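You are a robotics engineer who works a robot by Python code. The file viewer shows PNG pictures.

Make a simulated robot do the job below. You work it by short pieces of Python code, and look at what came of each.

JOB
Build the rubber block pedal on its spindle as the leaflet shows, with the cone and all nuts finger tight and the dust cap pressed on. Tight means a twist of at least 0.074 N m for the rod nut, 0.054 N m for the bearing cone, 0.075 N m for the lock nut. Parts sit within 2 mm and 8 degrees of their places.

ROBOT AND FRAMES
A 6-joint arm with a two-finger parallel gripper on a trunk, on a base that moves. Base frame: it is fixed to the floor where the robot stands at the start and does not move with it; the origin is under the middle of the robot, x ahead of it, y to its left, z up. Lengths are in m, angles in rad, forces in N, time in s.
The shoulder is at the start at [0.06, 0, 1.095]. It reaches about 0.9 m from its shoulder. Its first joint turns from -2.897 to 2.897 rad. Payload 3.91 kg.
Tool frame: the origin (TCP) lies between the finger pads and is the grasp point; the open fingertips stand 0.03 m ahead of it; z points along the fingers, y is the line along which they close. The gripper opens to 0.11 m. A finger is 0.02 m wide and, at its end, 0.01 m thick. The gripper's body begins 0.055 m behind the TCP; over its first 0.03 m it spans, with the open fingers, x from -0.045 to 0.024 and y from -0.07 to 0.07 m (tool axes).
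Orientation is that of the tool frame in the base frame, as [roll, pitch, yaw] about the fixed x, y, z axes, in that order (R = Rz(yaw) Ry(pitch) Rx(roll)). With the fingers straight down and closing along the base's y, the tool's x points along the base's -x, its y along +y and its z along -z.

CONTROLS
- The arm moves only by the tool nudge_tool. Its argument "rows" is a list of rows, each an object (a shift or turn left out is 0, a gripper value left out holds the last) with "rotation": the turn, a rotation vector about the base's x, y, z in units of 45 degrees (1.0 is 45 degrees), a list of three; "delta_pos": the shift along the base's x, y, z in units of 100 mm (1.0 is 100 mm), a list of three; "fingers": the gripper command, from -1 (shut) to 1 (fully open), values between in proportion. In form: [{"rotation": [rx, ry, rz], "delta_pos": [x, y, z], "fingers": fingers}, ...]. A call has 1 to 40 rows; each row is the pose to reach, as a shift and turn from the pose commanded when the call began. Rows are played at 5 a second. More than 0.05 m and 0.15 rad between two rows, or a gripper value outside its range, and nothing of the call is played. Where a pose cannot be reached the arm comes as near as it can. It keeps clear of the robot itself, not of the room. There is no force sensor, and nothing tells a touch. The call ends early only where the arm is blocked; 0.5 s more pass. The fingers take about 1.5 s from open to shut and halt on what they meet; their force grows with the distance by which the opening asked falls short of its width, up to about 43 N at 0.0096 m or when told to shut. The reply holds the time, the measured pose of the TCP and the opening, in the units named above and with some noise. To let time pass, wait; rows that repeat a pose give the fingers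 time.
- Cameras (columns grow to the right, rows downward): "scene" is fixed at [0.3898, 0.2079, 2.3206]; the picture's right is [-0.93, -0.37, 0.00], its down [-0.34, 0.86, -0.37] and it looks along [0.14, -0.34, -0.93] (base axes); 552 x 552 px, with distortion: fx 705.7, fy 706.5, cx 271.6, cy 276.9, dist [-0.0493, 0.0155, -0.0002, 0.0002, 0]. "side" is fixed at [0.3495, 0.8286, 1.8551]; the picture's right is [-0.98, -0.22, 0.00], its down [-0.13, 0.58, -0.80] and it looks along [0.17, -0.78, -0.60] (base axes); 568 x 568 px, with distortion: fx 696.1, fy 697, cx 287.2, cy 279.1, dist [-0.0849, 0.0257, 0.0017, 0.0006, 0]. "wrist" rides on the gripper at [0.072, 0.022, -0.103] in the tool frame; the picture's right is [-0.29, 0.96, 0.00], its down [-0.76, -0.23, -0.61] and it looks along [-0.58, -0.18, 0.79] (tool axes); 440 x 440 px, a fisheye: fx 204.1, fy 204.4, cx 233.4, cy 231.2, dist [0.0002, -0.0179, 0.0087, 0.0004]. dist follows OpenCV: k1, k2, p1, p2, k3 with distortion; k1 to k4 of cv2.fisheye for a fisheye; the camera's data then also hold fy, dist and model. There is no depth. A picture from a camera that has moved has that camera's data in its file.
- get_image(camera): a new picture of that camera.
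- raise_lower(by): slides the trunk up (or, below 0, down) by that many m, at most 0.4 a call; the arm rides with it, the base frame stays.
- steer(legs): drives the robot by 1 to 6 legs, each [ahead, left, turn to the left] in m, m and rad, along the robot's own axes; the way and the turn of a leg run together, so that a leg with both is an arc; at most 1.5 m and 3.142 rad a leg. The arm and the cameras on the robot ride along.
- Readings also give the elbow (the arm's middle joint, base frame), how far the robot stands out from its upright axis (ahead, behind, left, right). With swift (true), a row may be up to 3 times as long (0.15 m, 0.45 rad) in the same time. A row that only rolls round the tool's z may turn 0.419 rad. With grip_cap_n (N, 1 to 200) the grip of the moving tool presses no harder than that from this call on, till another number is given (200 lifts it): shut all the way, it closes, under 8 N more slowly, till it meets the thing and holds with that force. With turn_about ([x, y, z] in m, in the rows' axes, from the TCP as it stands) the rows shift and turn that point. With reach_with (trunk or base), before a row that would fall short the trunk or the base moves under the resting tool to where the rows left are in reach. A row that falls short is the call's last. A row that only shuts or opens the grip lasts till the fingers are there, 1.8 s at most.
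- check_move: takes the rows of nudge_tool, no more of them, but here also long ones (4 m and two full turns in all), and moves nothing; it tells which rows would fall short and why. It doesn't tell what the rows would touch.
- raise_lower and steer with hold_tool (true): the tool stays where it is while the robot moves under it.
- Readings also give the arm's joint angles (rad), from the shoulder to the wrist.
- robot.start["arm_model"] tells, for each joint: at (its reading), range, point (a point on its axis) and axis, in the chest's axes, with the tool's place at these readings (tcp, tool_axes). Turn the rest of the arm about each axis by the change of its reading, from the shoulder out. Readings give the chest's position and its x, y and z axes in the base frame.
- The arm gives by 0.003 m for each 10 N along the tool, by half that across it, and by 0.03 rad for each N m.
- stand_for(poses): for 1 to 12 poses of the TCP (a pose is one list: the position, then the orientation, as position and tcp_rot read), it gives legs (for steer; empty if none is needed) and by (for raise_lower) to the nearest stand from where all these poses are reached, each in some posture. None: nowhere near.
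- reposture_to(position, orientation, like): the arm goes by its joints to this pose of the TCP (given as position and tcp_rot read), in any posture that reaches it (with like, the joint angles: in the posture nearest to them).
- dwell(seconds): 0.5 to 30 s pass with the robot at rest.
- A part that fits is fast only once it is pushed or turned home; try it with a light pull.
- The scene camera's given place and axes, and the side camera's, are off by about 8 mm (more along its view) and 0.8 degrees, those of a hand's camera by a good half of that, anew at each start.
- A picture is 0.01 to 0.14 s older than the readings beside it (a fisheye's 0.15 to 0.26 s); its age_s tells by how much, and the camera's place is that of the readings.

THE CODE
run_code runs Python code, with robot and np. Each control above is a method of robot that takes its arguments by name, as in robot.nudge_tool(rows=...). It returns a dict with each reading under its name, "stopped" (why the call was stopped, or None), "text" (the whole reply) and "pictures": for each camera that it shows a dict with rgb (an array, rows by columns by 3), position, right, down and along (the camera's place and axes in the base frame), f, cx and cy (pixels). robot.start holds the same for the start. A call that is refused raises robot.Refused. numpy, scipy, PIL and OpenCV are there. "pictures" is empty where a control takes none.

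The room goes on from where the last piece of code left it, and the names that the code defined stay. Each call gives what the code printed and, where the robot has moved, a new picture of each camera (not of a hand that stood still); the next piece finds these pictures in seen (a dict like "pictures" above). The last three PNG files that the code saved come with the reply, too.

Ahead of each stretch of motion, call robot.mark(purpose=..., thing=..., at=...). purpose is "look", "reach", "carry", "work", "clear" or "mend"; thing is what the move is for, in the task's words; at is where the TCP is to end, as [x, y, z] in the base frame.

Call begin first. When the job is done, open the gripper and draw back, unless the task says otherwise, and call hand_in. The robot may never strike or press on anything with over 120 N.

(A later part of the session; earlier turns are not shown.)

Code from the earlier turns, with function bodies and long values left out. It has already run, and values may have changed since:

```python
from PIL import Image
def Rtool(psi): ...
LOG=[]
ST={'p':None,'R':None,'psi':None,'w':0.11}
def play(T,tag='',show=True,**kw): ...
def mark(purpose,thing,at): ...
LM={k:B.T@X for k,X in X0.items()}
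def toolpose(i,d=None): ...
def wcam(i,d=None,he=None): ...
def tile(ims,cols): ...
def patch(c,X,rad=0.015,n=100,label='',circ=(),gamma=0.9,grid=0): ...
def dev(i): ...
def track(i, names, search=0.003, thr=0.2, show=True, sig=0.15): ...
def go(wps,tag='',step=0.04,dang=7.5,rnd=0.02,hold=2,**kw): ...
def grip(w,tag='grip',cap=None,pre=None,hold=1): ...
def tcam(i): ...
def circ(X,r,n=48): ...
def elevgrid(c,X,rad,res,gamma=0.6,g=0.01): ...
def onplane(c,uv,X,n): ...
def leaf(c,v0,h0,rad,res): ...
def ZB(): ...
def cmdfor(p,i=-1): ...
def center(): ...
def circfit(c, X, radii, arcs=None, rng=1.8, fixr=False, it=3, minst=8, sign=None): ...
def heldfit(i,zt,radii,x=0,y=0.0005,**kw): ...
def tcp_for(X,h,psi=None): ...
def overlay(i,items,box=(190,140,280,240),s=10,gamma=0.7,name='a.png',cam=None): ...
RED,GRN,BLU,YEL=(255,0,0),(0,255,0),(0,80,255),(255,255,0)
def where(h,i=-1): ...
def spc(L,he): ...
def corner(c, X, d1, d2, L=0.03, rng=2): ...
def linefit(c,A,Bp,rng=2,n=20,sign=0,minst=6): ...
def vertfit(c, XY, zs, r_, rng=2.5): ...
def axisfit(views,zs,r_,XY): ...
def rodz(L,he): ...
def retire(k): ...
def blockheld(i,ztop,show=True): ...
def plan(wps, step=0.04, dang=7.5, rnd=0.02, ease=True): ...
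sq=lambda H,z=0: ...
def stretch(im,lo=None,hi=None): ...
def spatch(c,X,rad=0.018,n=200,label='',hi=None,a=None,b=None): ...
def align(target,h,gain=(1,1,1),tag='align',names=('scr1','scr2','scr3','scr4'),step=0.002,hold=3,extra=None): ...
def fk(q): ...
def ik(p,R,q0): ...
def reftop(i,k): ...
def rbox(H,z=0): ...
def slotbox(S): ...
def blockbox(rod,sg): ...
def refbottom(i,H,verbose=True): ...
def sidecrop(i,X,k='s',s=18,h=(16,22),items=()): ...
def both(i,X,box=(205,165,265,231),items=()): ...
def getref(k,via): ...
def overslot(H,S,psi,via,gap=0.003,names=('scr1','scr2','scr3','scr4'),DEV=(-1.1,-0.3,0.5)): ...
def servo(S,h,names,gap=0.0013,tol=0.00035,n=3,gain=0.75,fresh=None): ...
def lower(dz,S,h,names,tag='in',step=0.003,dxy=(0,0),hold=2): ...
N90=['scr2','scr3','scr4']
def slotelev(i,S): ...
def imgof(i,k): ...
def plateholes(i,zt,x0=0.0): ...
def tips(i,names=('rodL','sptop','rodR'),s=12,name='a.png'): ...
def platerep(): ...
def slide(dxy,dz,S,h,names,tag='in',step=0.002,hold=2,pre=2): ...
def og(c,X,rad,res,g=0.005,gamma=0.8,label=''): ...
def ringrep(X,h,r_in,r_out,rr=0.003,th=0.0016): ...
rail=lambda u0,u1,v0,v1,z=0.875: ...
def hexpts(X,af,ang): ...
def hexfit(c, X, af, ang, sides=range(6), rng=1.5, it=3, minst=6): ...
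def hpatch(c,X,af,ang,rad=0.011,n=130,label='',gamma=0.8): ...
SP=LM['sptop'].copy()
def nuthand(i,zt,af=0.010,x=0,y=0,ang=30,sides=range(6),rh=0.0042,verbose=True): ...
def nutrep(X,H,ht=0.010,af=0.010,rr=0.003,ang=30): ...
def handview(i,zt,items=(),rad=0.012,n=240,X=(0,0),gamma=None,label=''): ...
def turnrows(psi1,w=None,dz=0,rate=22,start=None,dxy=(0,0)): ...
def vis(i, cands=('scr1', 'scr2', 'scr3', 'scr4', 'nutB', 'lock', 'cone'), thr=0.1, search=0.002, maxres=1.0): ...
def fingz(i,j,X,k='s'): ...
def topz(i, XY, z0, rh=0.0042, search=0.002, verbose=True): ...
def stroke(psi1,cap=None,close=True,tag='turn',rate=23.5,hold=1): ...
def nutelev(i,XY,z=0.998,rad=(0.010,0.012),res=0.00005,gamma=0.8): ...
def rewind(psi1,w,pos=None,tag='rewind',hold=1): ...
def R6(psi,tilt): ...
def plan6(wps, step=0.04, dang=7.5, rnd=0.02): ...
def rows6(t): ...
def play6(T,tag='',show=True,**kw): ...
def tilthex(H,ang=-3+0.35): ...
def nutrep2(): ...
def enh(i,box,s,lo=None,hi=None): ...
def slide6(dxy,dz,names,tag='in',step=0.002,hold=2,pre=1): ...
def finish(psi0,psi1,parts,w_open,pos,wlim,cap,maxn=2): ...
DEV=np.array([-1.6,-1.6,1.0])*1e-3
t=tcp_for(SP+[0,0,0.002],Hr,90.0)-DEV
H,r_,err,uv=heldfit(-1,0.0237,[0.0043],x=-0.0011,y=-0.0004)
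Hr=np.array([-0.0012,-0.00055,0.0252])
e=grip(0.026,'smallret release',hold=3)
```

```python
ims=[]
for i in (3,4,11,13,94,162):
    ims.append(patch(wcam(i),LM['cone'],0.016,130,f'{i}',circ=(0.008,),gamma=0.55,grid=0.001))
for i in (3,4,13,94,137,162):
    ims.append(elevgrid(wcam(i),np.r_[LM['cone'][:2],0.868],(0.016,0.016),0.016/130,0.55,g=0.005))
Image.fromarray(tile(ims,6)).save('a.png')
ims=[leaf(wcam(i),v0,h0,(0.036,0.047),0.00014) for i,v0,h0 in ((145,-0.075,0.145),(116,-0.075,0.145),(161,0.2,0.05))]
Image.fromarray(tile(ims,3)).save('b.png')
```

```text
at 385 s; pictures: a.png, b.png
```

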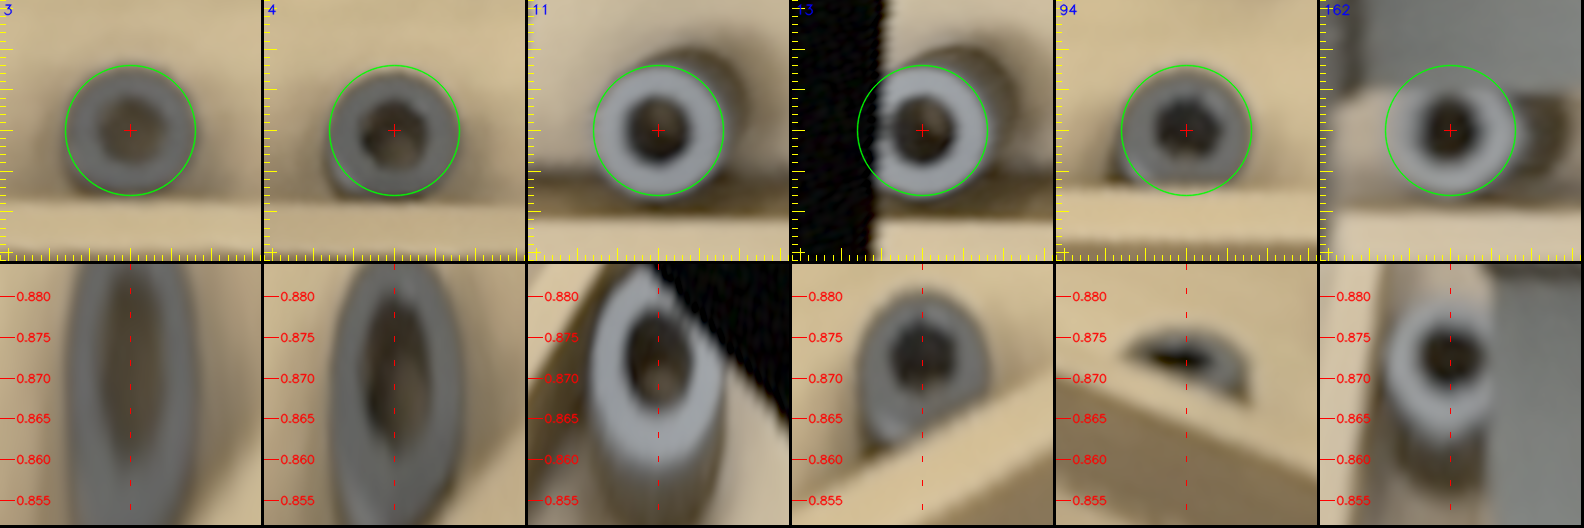

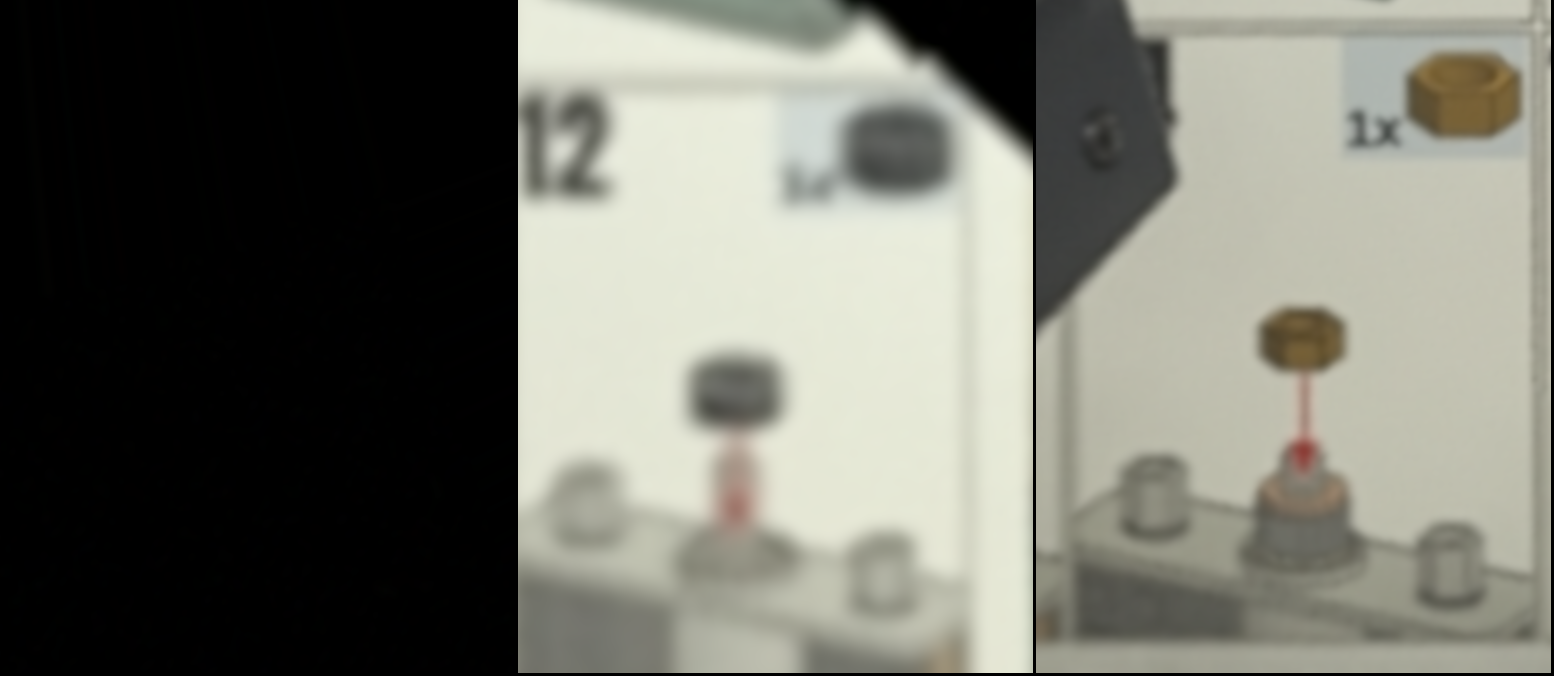

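```python
b=LM['cone'].copy();t=np.array([0.8290,b[1],0.8912])-np.array([-0.3,0.0,0.7])*1e-3
WP=[(ST['p']+[0,0,0.036],None,None),([0.745,0.06,1.05],112,None),([t[0],t[1],0.955],179.65,0.026),(t+[0,0,0.028],None,None,0.02),(t+[0,0,0.013],None,None,0.005)]
T=plan(WP);print(len(T),robot.check_move(rows=rows6(np.c_[T,np.zeros(len(T))][:40]))['text'][:300])
mark('reach','bearing cone',[0.829,b[1],0.891])
go(WP,'cone hover');i=len(LOG)-1
track(i,['lock','cone'],thr=0.2,search=0.003)
p,R=toolpose(i);print('in hand',R.T@(LM['cone']-p)*1e3)
c=wcam(i)
for nm,u,z in (('rail1 far top',0.8162,0.875),('rail1 foot',0.8162,0.863),('rail1 near top',0.8102,0.875)):
    for v0,v1 in ((0.20,0.225),(0.29,0.305)):
        du=lambda v:(v-0.131)*0.006
        try:print(nm,v0,np.round(linefit(c,[u+du(v0),v0,z],[u+du(v1),v1,z],rng=2.0,n=10,minst=3),5))
        except Exception as ex:print(nm,'-')
its=[('w',circ(LM['cone'],0.008),GRN)]+[('w',np.array([[u+(v-0.131)*0.006,v,0.875] for v in np.linspace(0.2,0.31,10)]+[[u+0.006+(v-0.131)*0.006,v,0.875] for v in np.linspace(0.31,0.2,10)]),RED) for u in (0.7862,0.8102)]
overlay(i,its,box=(175,150,295,240),s=10)
```

```text
21 every row is in reach
168 cone hover t 390.5 cmd [0.8293 0.2568 0.9035] 179.6 read-cmd mm [-1.17 -2.48 -0.4 ] mrad [-5.6  3.   0.2] w 0.0259 j [-0.494, 1.134, 0.0, 0.86, -0.003, 1.148, -2.648] chest z 1.0947
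    cam in cmd tool [  70.36   24.66 -103.2 ]  in read tool [  71.2    22.76 -103.69] rot [  454.1   603.6 -1790.9] [  447.5   606.4 -1789.3]
pnp 168 d [ 0.7  0.4  0.   0.2 -0.2 -0.4] res {'lock': [0.0, -0.1], 'cone': [-0.1, 0.0]}
    true-cmd [-0.82 -2.82  0.24] [-4.51  3.08  0.38] tip at [0.8284 0.2539 0.8785]
in hand [-1.5841 -2.9563 31.2453]
rail1 far top 0.2 [ 0.0001  0.36   10.      0.0611]
rail1 far top 0.29 [-0.001  11.3554  7.      0.1435]
rail1 foot 0.2 [ 0.0004 -0.2174 10.      0.0683]
rail1 foot 0.29 [0.0005 1.6493 8.     0.091 ]
rail1 near top 0.2 [ 0.     -0.1171  9.      0.0526]
rail1 near top 0.29 [0.0003 1.537  1.     0.    ]
at 390 s; pictures: scene, wrist, side, a.png
```

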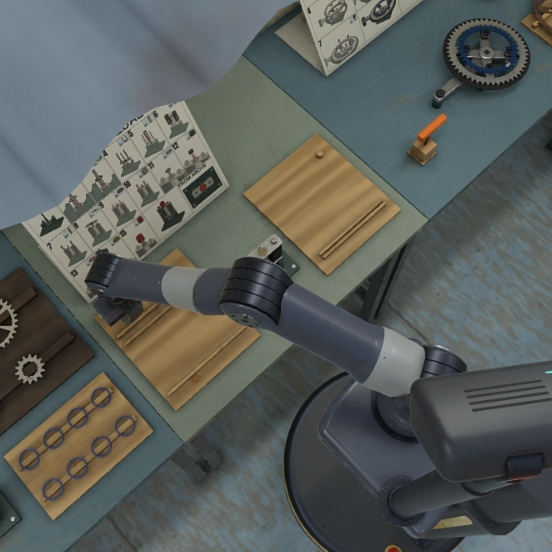

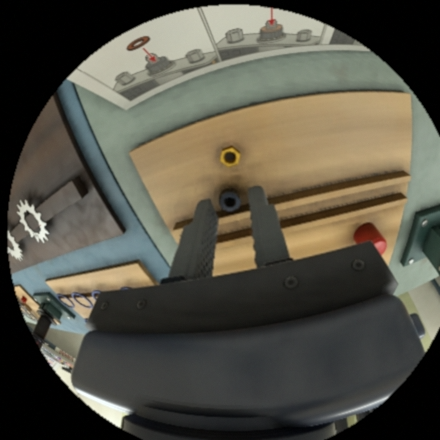

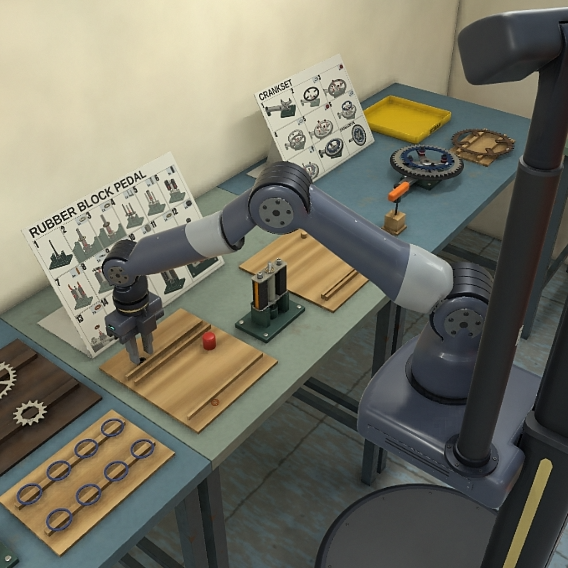

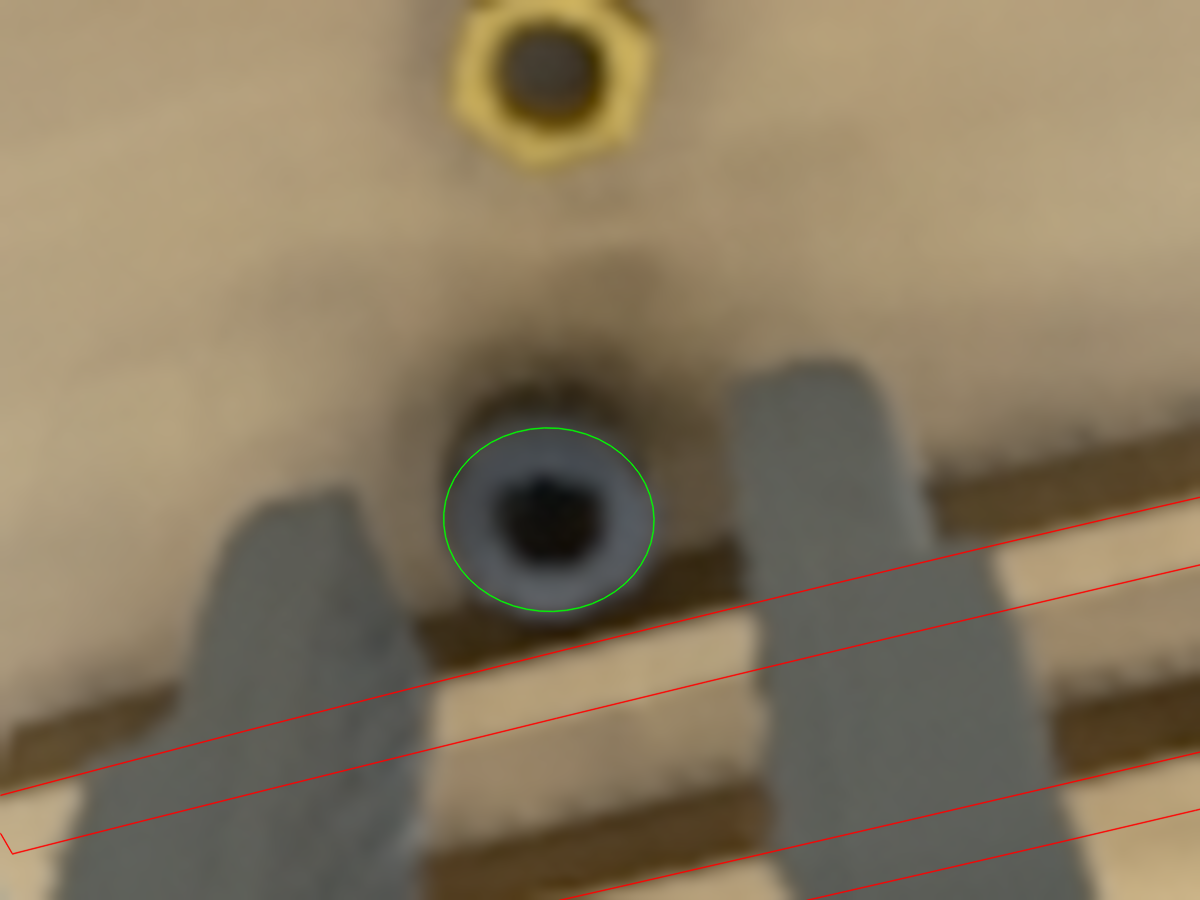

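```python
go([(ST['p']+[0.0001,0.0018,-0.004],None,None,0.003),(ST['p']+[0.0001,0.0018,-0.0127],None,None,0.004)],'cone down',rnd=0.002,hold=2)
i=len(LOG)-1
track(i,['lock','cone'],thr=0.2,search=0.003)
p,R=toolpose(i);print('in hand',R.T@(LM['cone']-p)*1e3)
overlay(i,its,box=(195,170,275,240),s=11)
Image.fromarray(leaf(wcam(168),0.27,0.055,(0.036,0.047),0.0001)).save('b.png')
```

```text
169 cone down t 392.1 cmd [0.8294 0.2586 0.8908] 179.6 read-cmd mm [-1.32 -0.88  1.  ] mrad [-5.6  3.   0.2] w 0.0259 j [-0.497, 1.159, 0.0, 0.852, -0.003, 1.133, -2.644] chest z 1.0947
    cam in cmd tool [  71.35   23.62 -103.1 ]  in read tool [  72.36   23.31 -102.19] rot [  454.7   601.8 -1792.6] [  448.1   604.7 -1791.1]
pnp 169 d [0.1 0.1 0.2 0.1 0.1 0.3] res {'lock': [-0.0, -0.1], 'cone': [0.0, 0.1]}
    true-cmd [-1.   -1.82  1.07] [-5.6   3.08  0.58] tip at [0.8283 0.2567 0.8667]
in hand [-1.5254 -0.1174 19.3885]
at 392 s; pictures: scene, wrist, side, a.png, b.png
```

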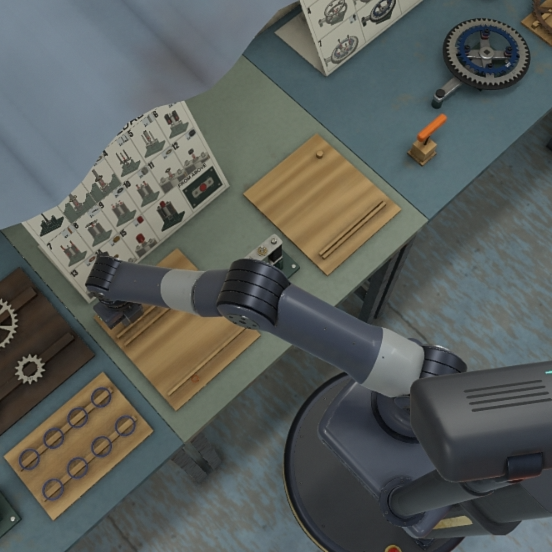

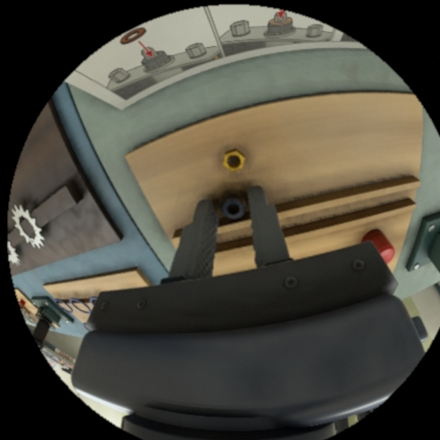

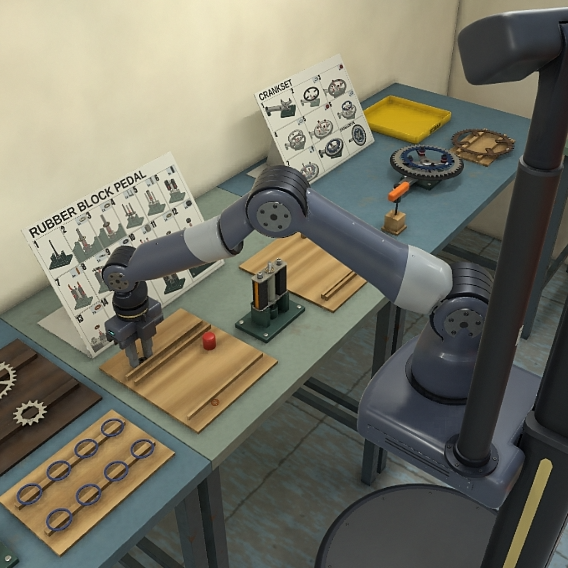

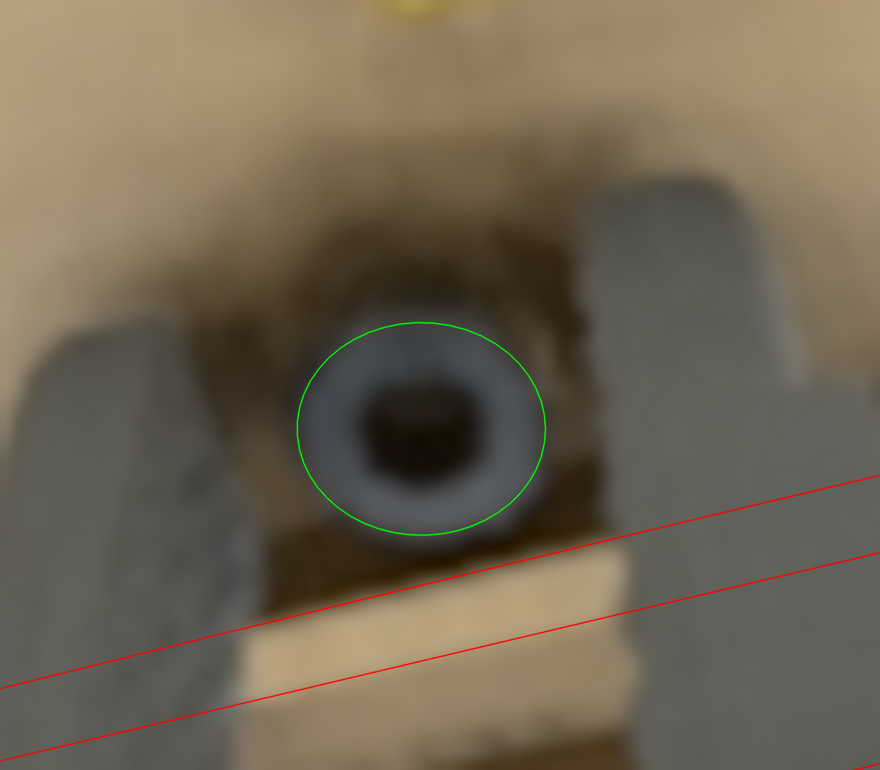

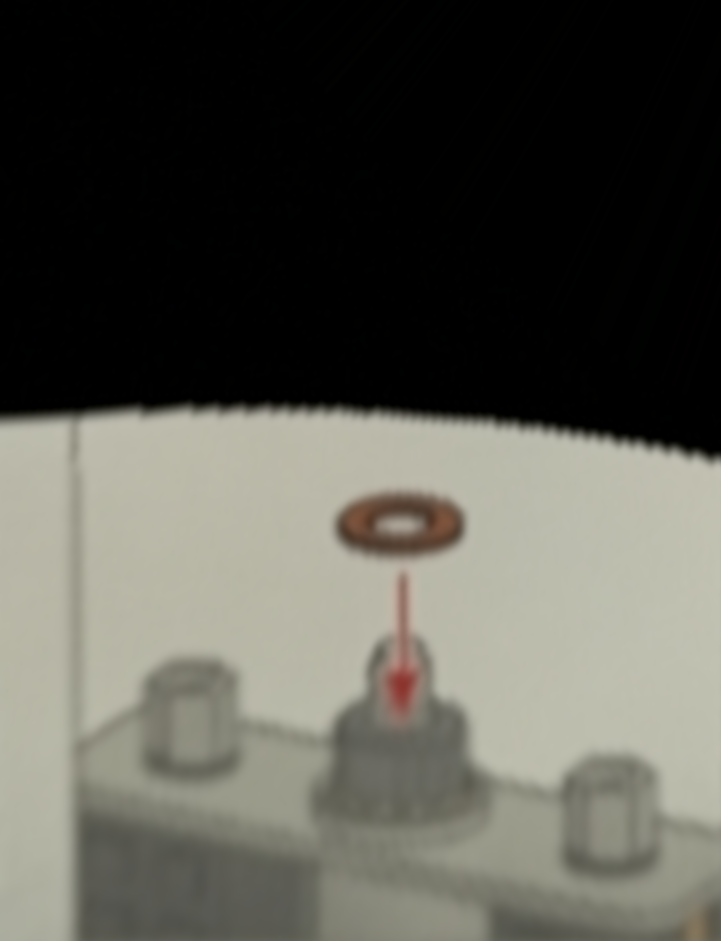

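```python
e=grip(0.0,'cone grip',cap=22,hold=2);i=len(LOG)-1
retire('cone');track(i,['lock'],thr=0.2,search=0.003)
p,R=toolpose(i);zt=(R.T@(LM['cone']-p))[2];print(zt,R.T@(LM['cone']-p)*1e3)
H,r_,err,uv=heldfit(i,zt,[0.0042],x=-0.0015,y=-0.0003,minst=5);print(H*1e3,r_*1e3,err)
ia=i
Hk=np.array([H[0],-0.0003,zt]);Hkb=Hk+[0,0,0.0093]
DEV=np.array([-1.8,-1.7,1.0])*1e-3
t=tcp_for(SP+[0,0,0.0025],Hkb,166.0)-DEV
mark('carry','bearing cone',[t[0],t[1],1.024])
go([(ST['p']+[0.0008,0,0.016],None,None,0.008),(ST['p']+[0.001,0,0.06],None,None),([0.755,0.04,1.066],166,None),(t+[0,0,0.015],None,None,0.018),(t,None,None,0.004)],'cone over',rnd=0.015)
vis(-1)
def conerep(X,H,ht,ro,ri,rr=0.0037):
    print('err',np.round((X-where(H+[0,0,ht]))*1e3,2),'bottom z',round(where(H+[0,0,ht])[2],4),'w',LOG[-1]['width'])
    both(-1,X-[0,0,0.008],box=(203,168,261,232),items=[('w',circ(X,rr),GRN),('w',circ(np.r_[X[:2],0.9925],0.011),GRN),('t',circ(H,ri),RED),('t',circ(H,ro),RED),('t',circ(H+[0,0,ht],ro),BLU)])
conerep(SP,Hk,0.0093,0.008,0.004)
Image.fromarray(np.hstack([handview(j,zt,[(circ(Hk,r),RED) for r in (0.004,0.008)],gamma=0.6,rad=0.016) for j in (ia,-1)])).save('b.png')
```

```text
170 cone grip t 393.5 cmd [0.8294 0.2586 0.8908] 179.6 read-cmd mm [-1.47 -1.28  1.1 ] mrad [-1.6 -1.  -1.8] w 0.0161 j [-0.497, 1.155, 0.0, 0.859, -0.002, 1.124, -2.646] chest z 1.0947
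    cam in cmd tool [  69.64   23.99 -102.4 ]  in read tool [  71.24   22.73 -101.19] rot [  448.7   603.5 -1790.8] [  448.9   605.  -1788.3]
pnp 170 d [ 0.4 -0.1 -0.1  0.  -0.1  0. ] res {'lock': [-0.0, -0.0]}
    true-cmd [-1.41 -2.09  0.34] [-1.34 -0.72 -0.43] tip at [0.828  0.2565 0.8659]
0.018650239120583324 [-1.1888 -0.3037 18.6502]
[-0.6909 -0.3006 18.6502] [4.1772] 0.14964032972028268
171 cone over t 398.8 cmd [ 0.711  -0.0175  1.042 ] 166.0 read-cmd mm [ 0.8  -0.14  1.07] mrad [-4.5  1.1  1.4] w 0.0161 j [-0.038, 0.478, 0.0, 1.576, -0.003, 1.089, -2.864] chest z 1.0943
    cam in cmd tool [  72.49   23.84 -103.37]  in read tool [  71.66   24.47 -102.19] rot [  455.5   602.3 -1790.4] [  452.    606.8 -1790. ]
pnp 171 d [-0.5  0.   0.7 -0.1  1.4 -0.6] res {'scr1': [-0.1, 0.0], 'scr3': [0.1, 0.1], 'scr4': [0.0, -0.0]}
    true-cmd [-0.3  -1.63  1.64] [-4.38  4.4   1.31] tip at [ 0.7106 -0.0192  1.0185]
err [-1.38  0.06 -3.14] bottom z 1.0157 w 0.0161
at 399 s; pictures: scene, wrist, side, a.png, b.png
```

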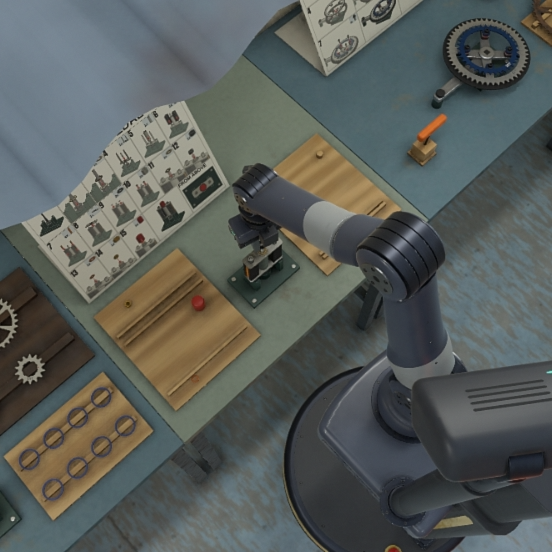

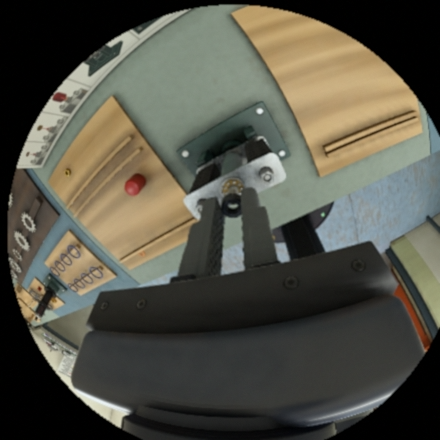

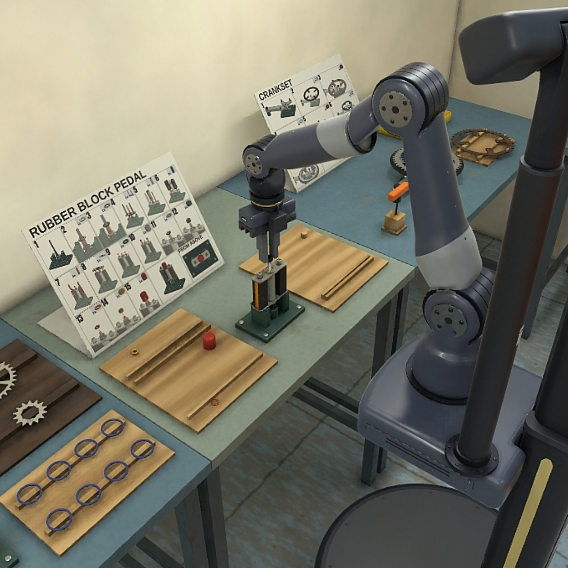

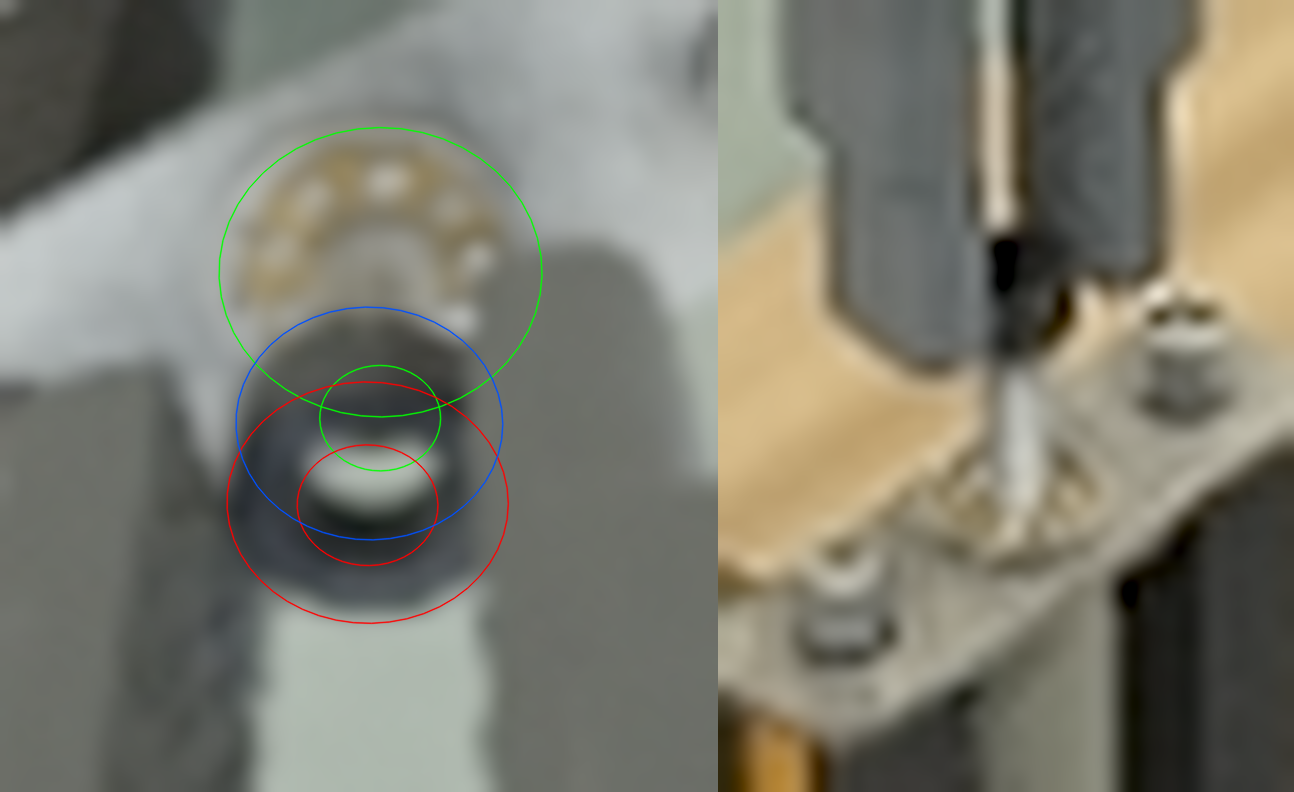

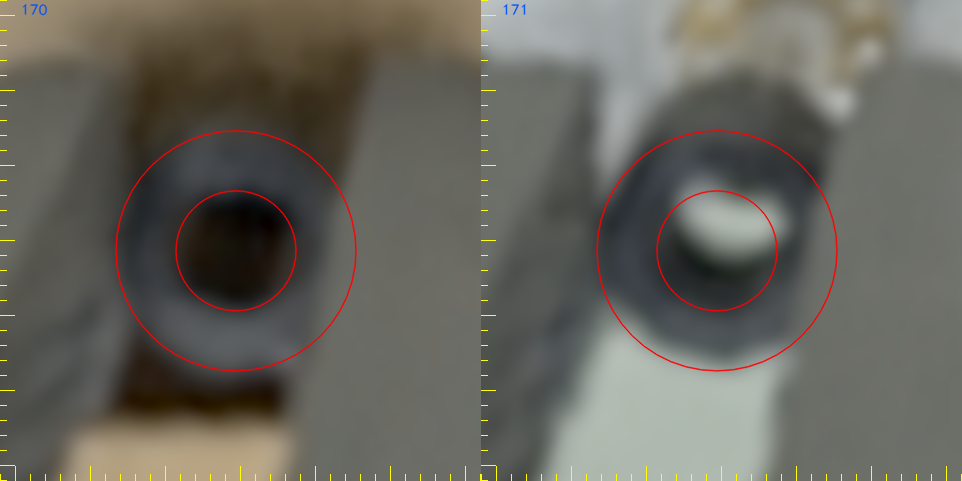

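```python
SF=['scr1','scr3','scr4']
Hk=np.array([-0.0007,-0.0003,0.01865]);Hkb=Hk+[0,0,0.0093]
got=slide([-0.0008,0.0],0.0014,SP,Hkb,SF,pre=1,hold=3)
e=SP-where(Hkb)
if np.hypot(e[0],e[1])<0.0006:
    got=slide(0.3*e[:2],0.0050,SP,Hkb,SF,pre=0)
conerep(SP,Hk,0.0093,0.008,0.004)
```

```text
pnp 172 d [ 0.3 -0.1  0.4 -0.7 -0.5 -1.7] res {'scr1': [-0.1, -0.1], 'scr3': [0.1, 0.2], 'scr4': [-0.0, -0.1]}
    true-cmd [-1.95 -0.2   0.01] [-4.7   2.89  0.53] tip at [ 0.7082 -0.0178  1.0154]
  lowered 3.03 of 1.4 err [ 1.04 -1.38 -0.11]
err [ 1.04 -1.38 -0.11] bottom z 1.0127 w 0.0161
at 400 s; pictures: scene, wrist, side, a.png
```

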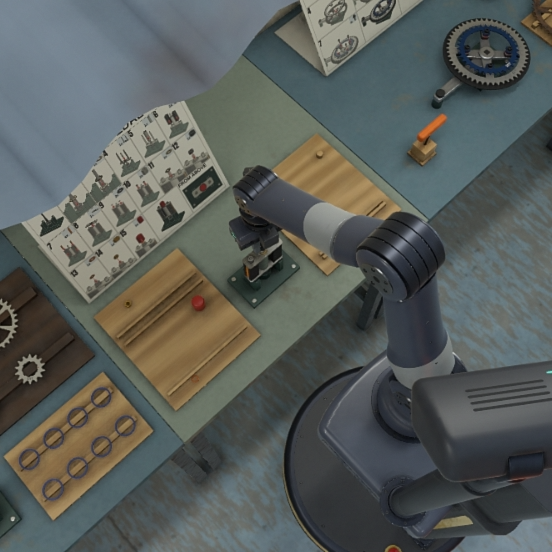

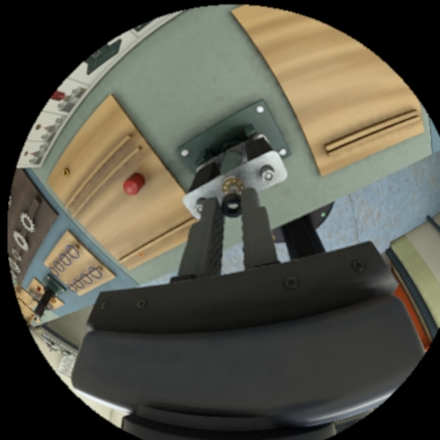

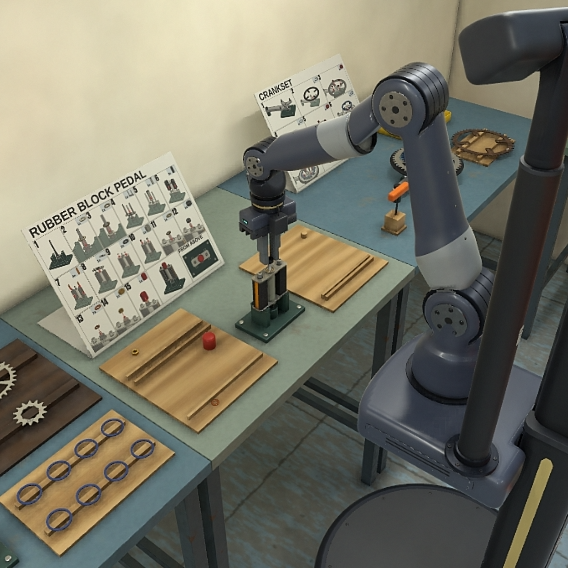

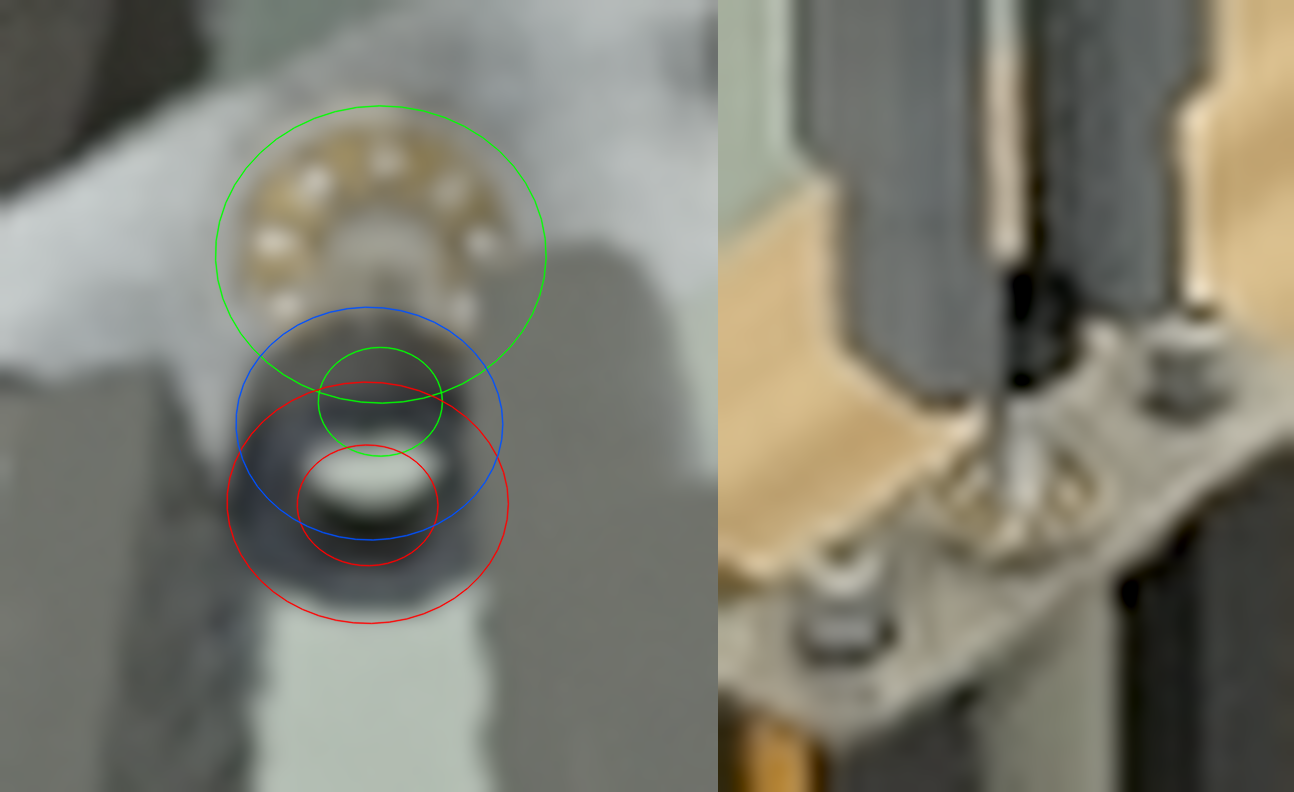

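```python
got=slide([0.0004,-0.0008],-0.0002,SP,Hkb,SF,pre=1,hold=2)
e=SP-where(Hkb)
if np.hypot(e[0],e[1])<0.0007:
    got=slide(0.3*e[:2],0.0045,SP,Hkb,SF,pre=0,step=0.0015)
conerep(SP,Hk,0.0093,0.008,0.004)
```

```text
pnp 173 d [-0.4 -0.3 -0.2 -1.3  1.4 -0.8] res {'scr1': [0.1, -0.1], 'scr3': [0.0, 0.1], 'scr4': [-0.1, 0.0]}
    true-cmd [-1.3  -0.36  0.35] [-4.73  3.82  1.18] tip at [ 0.7092 -0.0188  1.016 ]
  lowered -0.54 of -0.2 err [ 0.02 -0.4  -0.65]
pnp 174 d [-0.2  0.9 -0.2  1.6  0.9 -0.3] res {'scr1': [0.0, -0.1], 'scr3': [0.0, 0.1], 'scr4': [-0.1, 0.1]}
    true-cmd [-1.23 -1.51  1.51] [-1.66  2.98  1.68] tip at [ 0.7093 -0.0199  1.0126]
  lowered 3.34 of 4.5 err [-0.08  0.78  2.69]
err [-0.08  0.78  2.69] bottom z 1.0099 w 0.0161
at 402 s; pictures: scene, wrist, side, a.png
```

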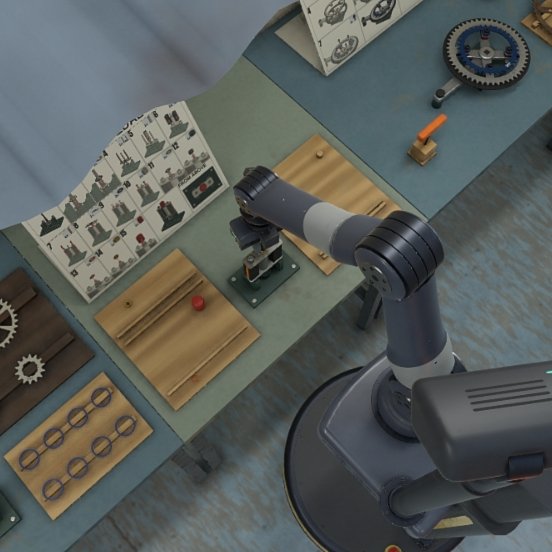

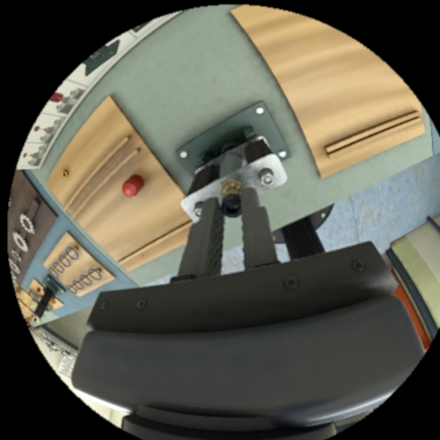

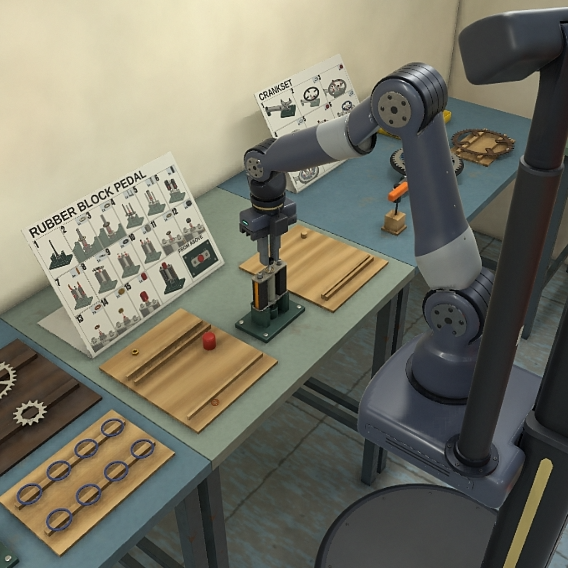

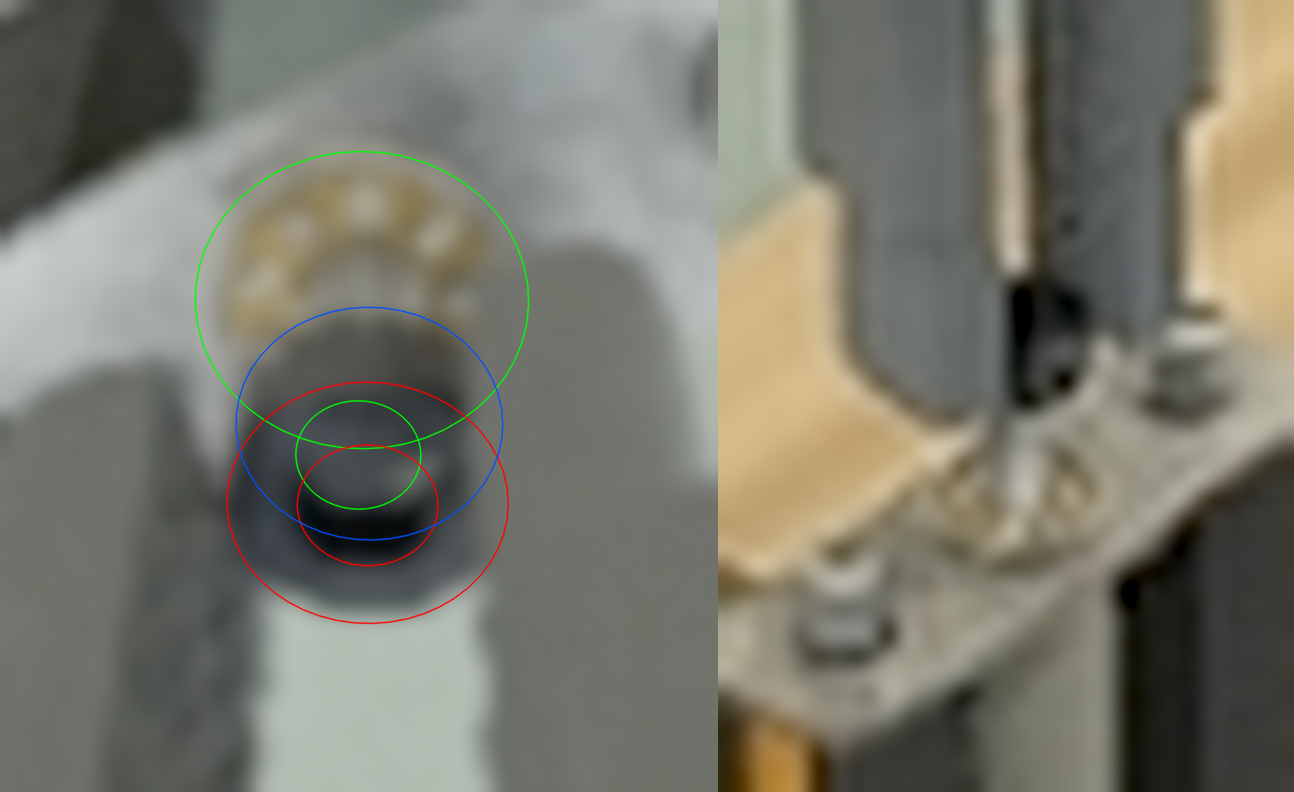

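```python
for k,dz in enumerate((0.0035,0.004,0.004,0.0035,0.003)):
    got=slide([0,0.0003 if k==0 else 0],dz,SP,Hkb,SF,pre=0,step=0.002)
    print('   bottom',round(where(Hkb)[2],4))
    if dev(len(LOG)-1)[0][2]>2.6:break
conerep(SP,Hk,0.0093,0.008,0.004)
```

```text
pnp 175 d [-0.2  0.   0.  -0.2  0.6 -1.1] res {'scr1': [0.0, -0.0], 'scr3': [-0.0, 0.1], 'scr4': [0.0, -0.0]}
    true-cmd [-1.06 -1.4   0.23] [-3.84  3.79  0.74] tip at [ 0.7094 -0.0196  1.0079]
  lowered 4.78 of 3.5 err [-0.23  0.42  7.47]
   bottom 1.0051
pnp 176 d [-0.3 -0.1  0.2 -0.6  1.  -0.6] res {'scr1': [-0.0, -0.0], 'scr3': [0.1, 0.1], 'scr4': [-0.0, 0.0]}
    true-cmd [-0.64 -1.28  0.04] [-3.51  4.28  0.97] tip at [ 0.7099 -0.0195  1.0037]
  lowered 4.18 of 4.0 err [-0.63  0.3  11.66]
   bottom 1.0009
pnp 177 d [-0.1  0.2  0.1  0.3  0.2 -0.7] res {'scr1': [-0.0, -0.0], 'scr3': [-0.0, 0.0], 'scr4': [0.0, 0.0]}
    true-cmd [-0.87 -0.93  1.24] [-1.07  0.52  0.99] tip at [ 0.7097 -0.019   1.0009]
  lowered 2.8 of 4.0 err [-0.51 -0.12 14.46]
   bottom 0.9981
pnp 178 d [-0.1 -0.1  0.1 -0.5  0.5 -1. ] res {'scr1': [-0.0, -0.1], 'scr3': [0.0, 0.1], 'scr4': [-0.0, -0.0]}
    true-cmd [-0.9  -1.02  4.66] [ 0.32 -1.04  0.48] tip at [ 0.7097 -0.0191  1.0008]
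  lowered 0.08 of 3.5 err [-0.52 -0.07 14.54]
   bottom 0.998
err [-0.52 -0.07 14.54] bottom z 0.998 w 0.0161
at 406 s; pictures: scene, wrist, side, a.png
```

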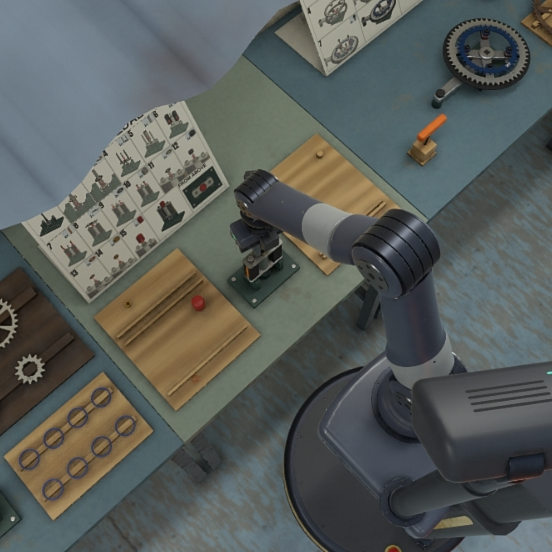

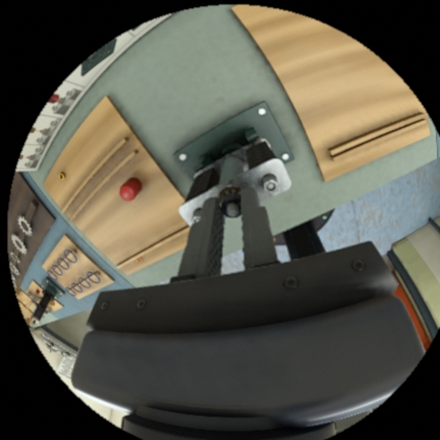

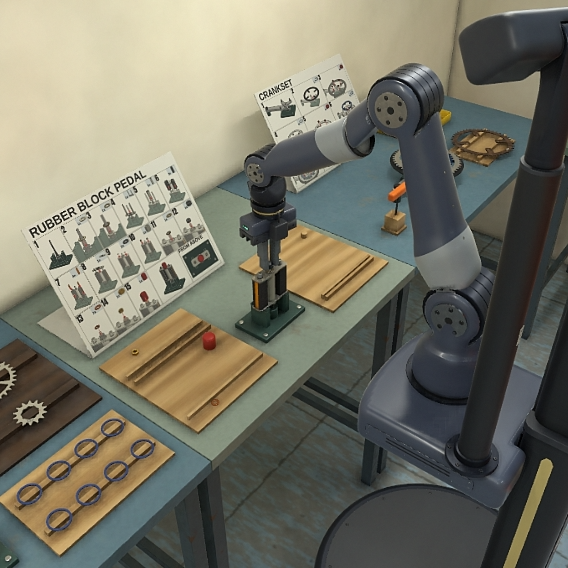

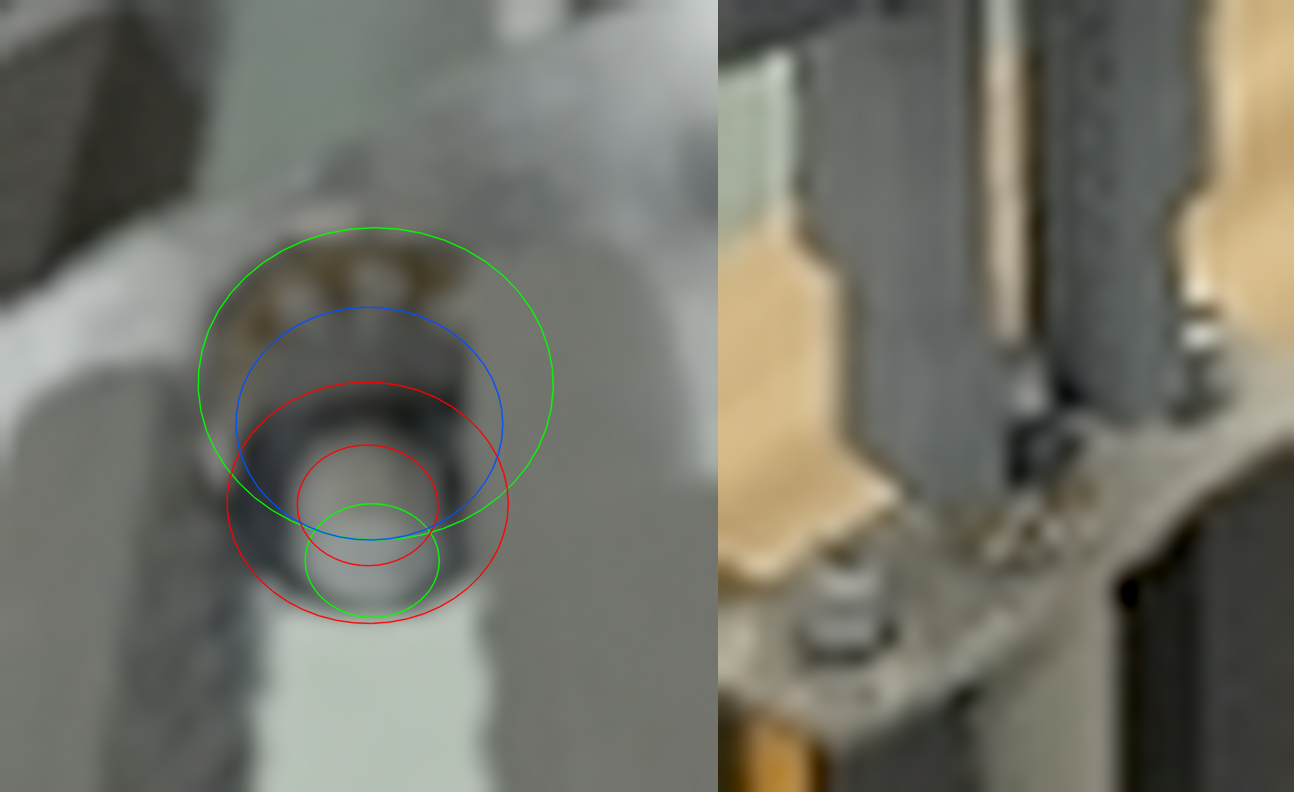

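```python
mark('work','bearing cone',[SP[0],SP[1],1.021])
AXC=np.array([0.7098,-0.0177]);hxy=np.array([-0.0011,-0.0001,0])
T=turnrows(-164,rate=22)
for a in T: a[:2]=AXC-(Rtool(a[3])@hxy)[:2]
T=np.vstack([T,T[-1:],T[-1:]])
try: e=play(T,'cone turn')
except robot.Refused as ex:
    print('refused',ex);e=play(T,'cone turn',swift=True)
vis(-1)
conerep(SP,Hk,0.0093,0.008,0.004)
```

```text
179 cone turn t 409.2 cmd [ 0.7109 -0.0175  1.0213] -164.0 read-cmd mm [-1.41  0.12  2.27] mrad [ 1.1 -5.9 -0.2] w 0.0161 j [-0.037, 0.503, 0.0, 1.607, 0.0, 1.026, 2.892] chest z 1.0944
    cam in cmd tool [  70.96   21.27 -105.97]  in read tool [  72.91   21.82 -103.25] rot [  445.1   601.1 -1792. ] [  450.2   605.8 -1790.8]
pnp 179 d [-0.4 -0.7  0.1 -1.5  0.9  0.5] res {'scr1': [0.0, 0.1], 'scr4': [0.0, -0.0]}
    true-cmd [-1.32 -0.71  2.76] [-0.92 -4.15  0.47] tip at [ 0.7097 -0.0182  0.9989]
err [-0.33 -0.58 16.45] bottom z 0.9961 w 0.0161
at 409 s; pictures: scene, wrist, side, a.png
```

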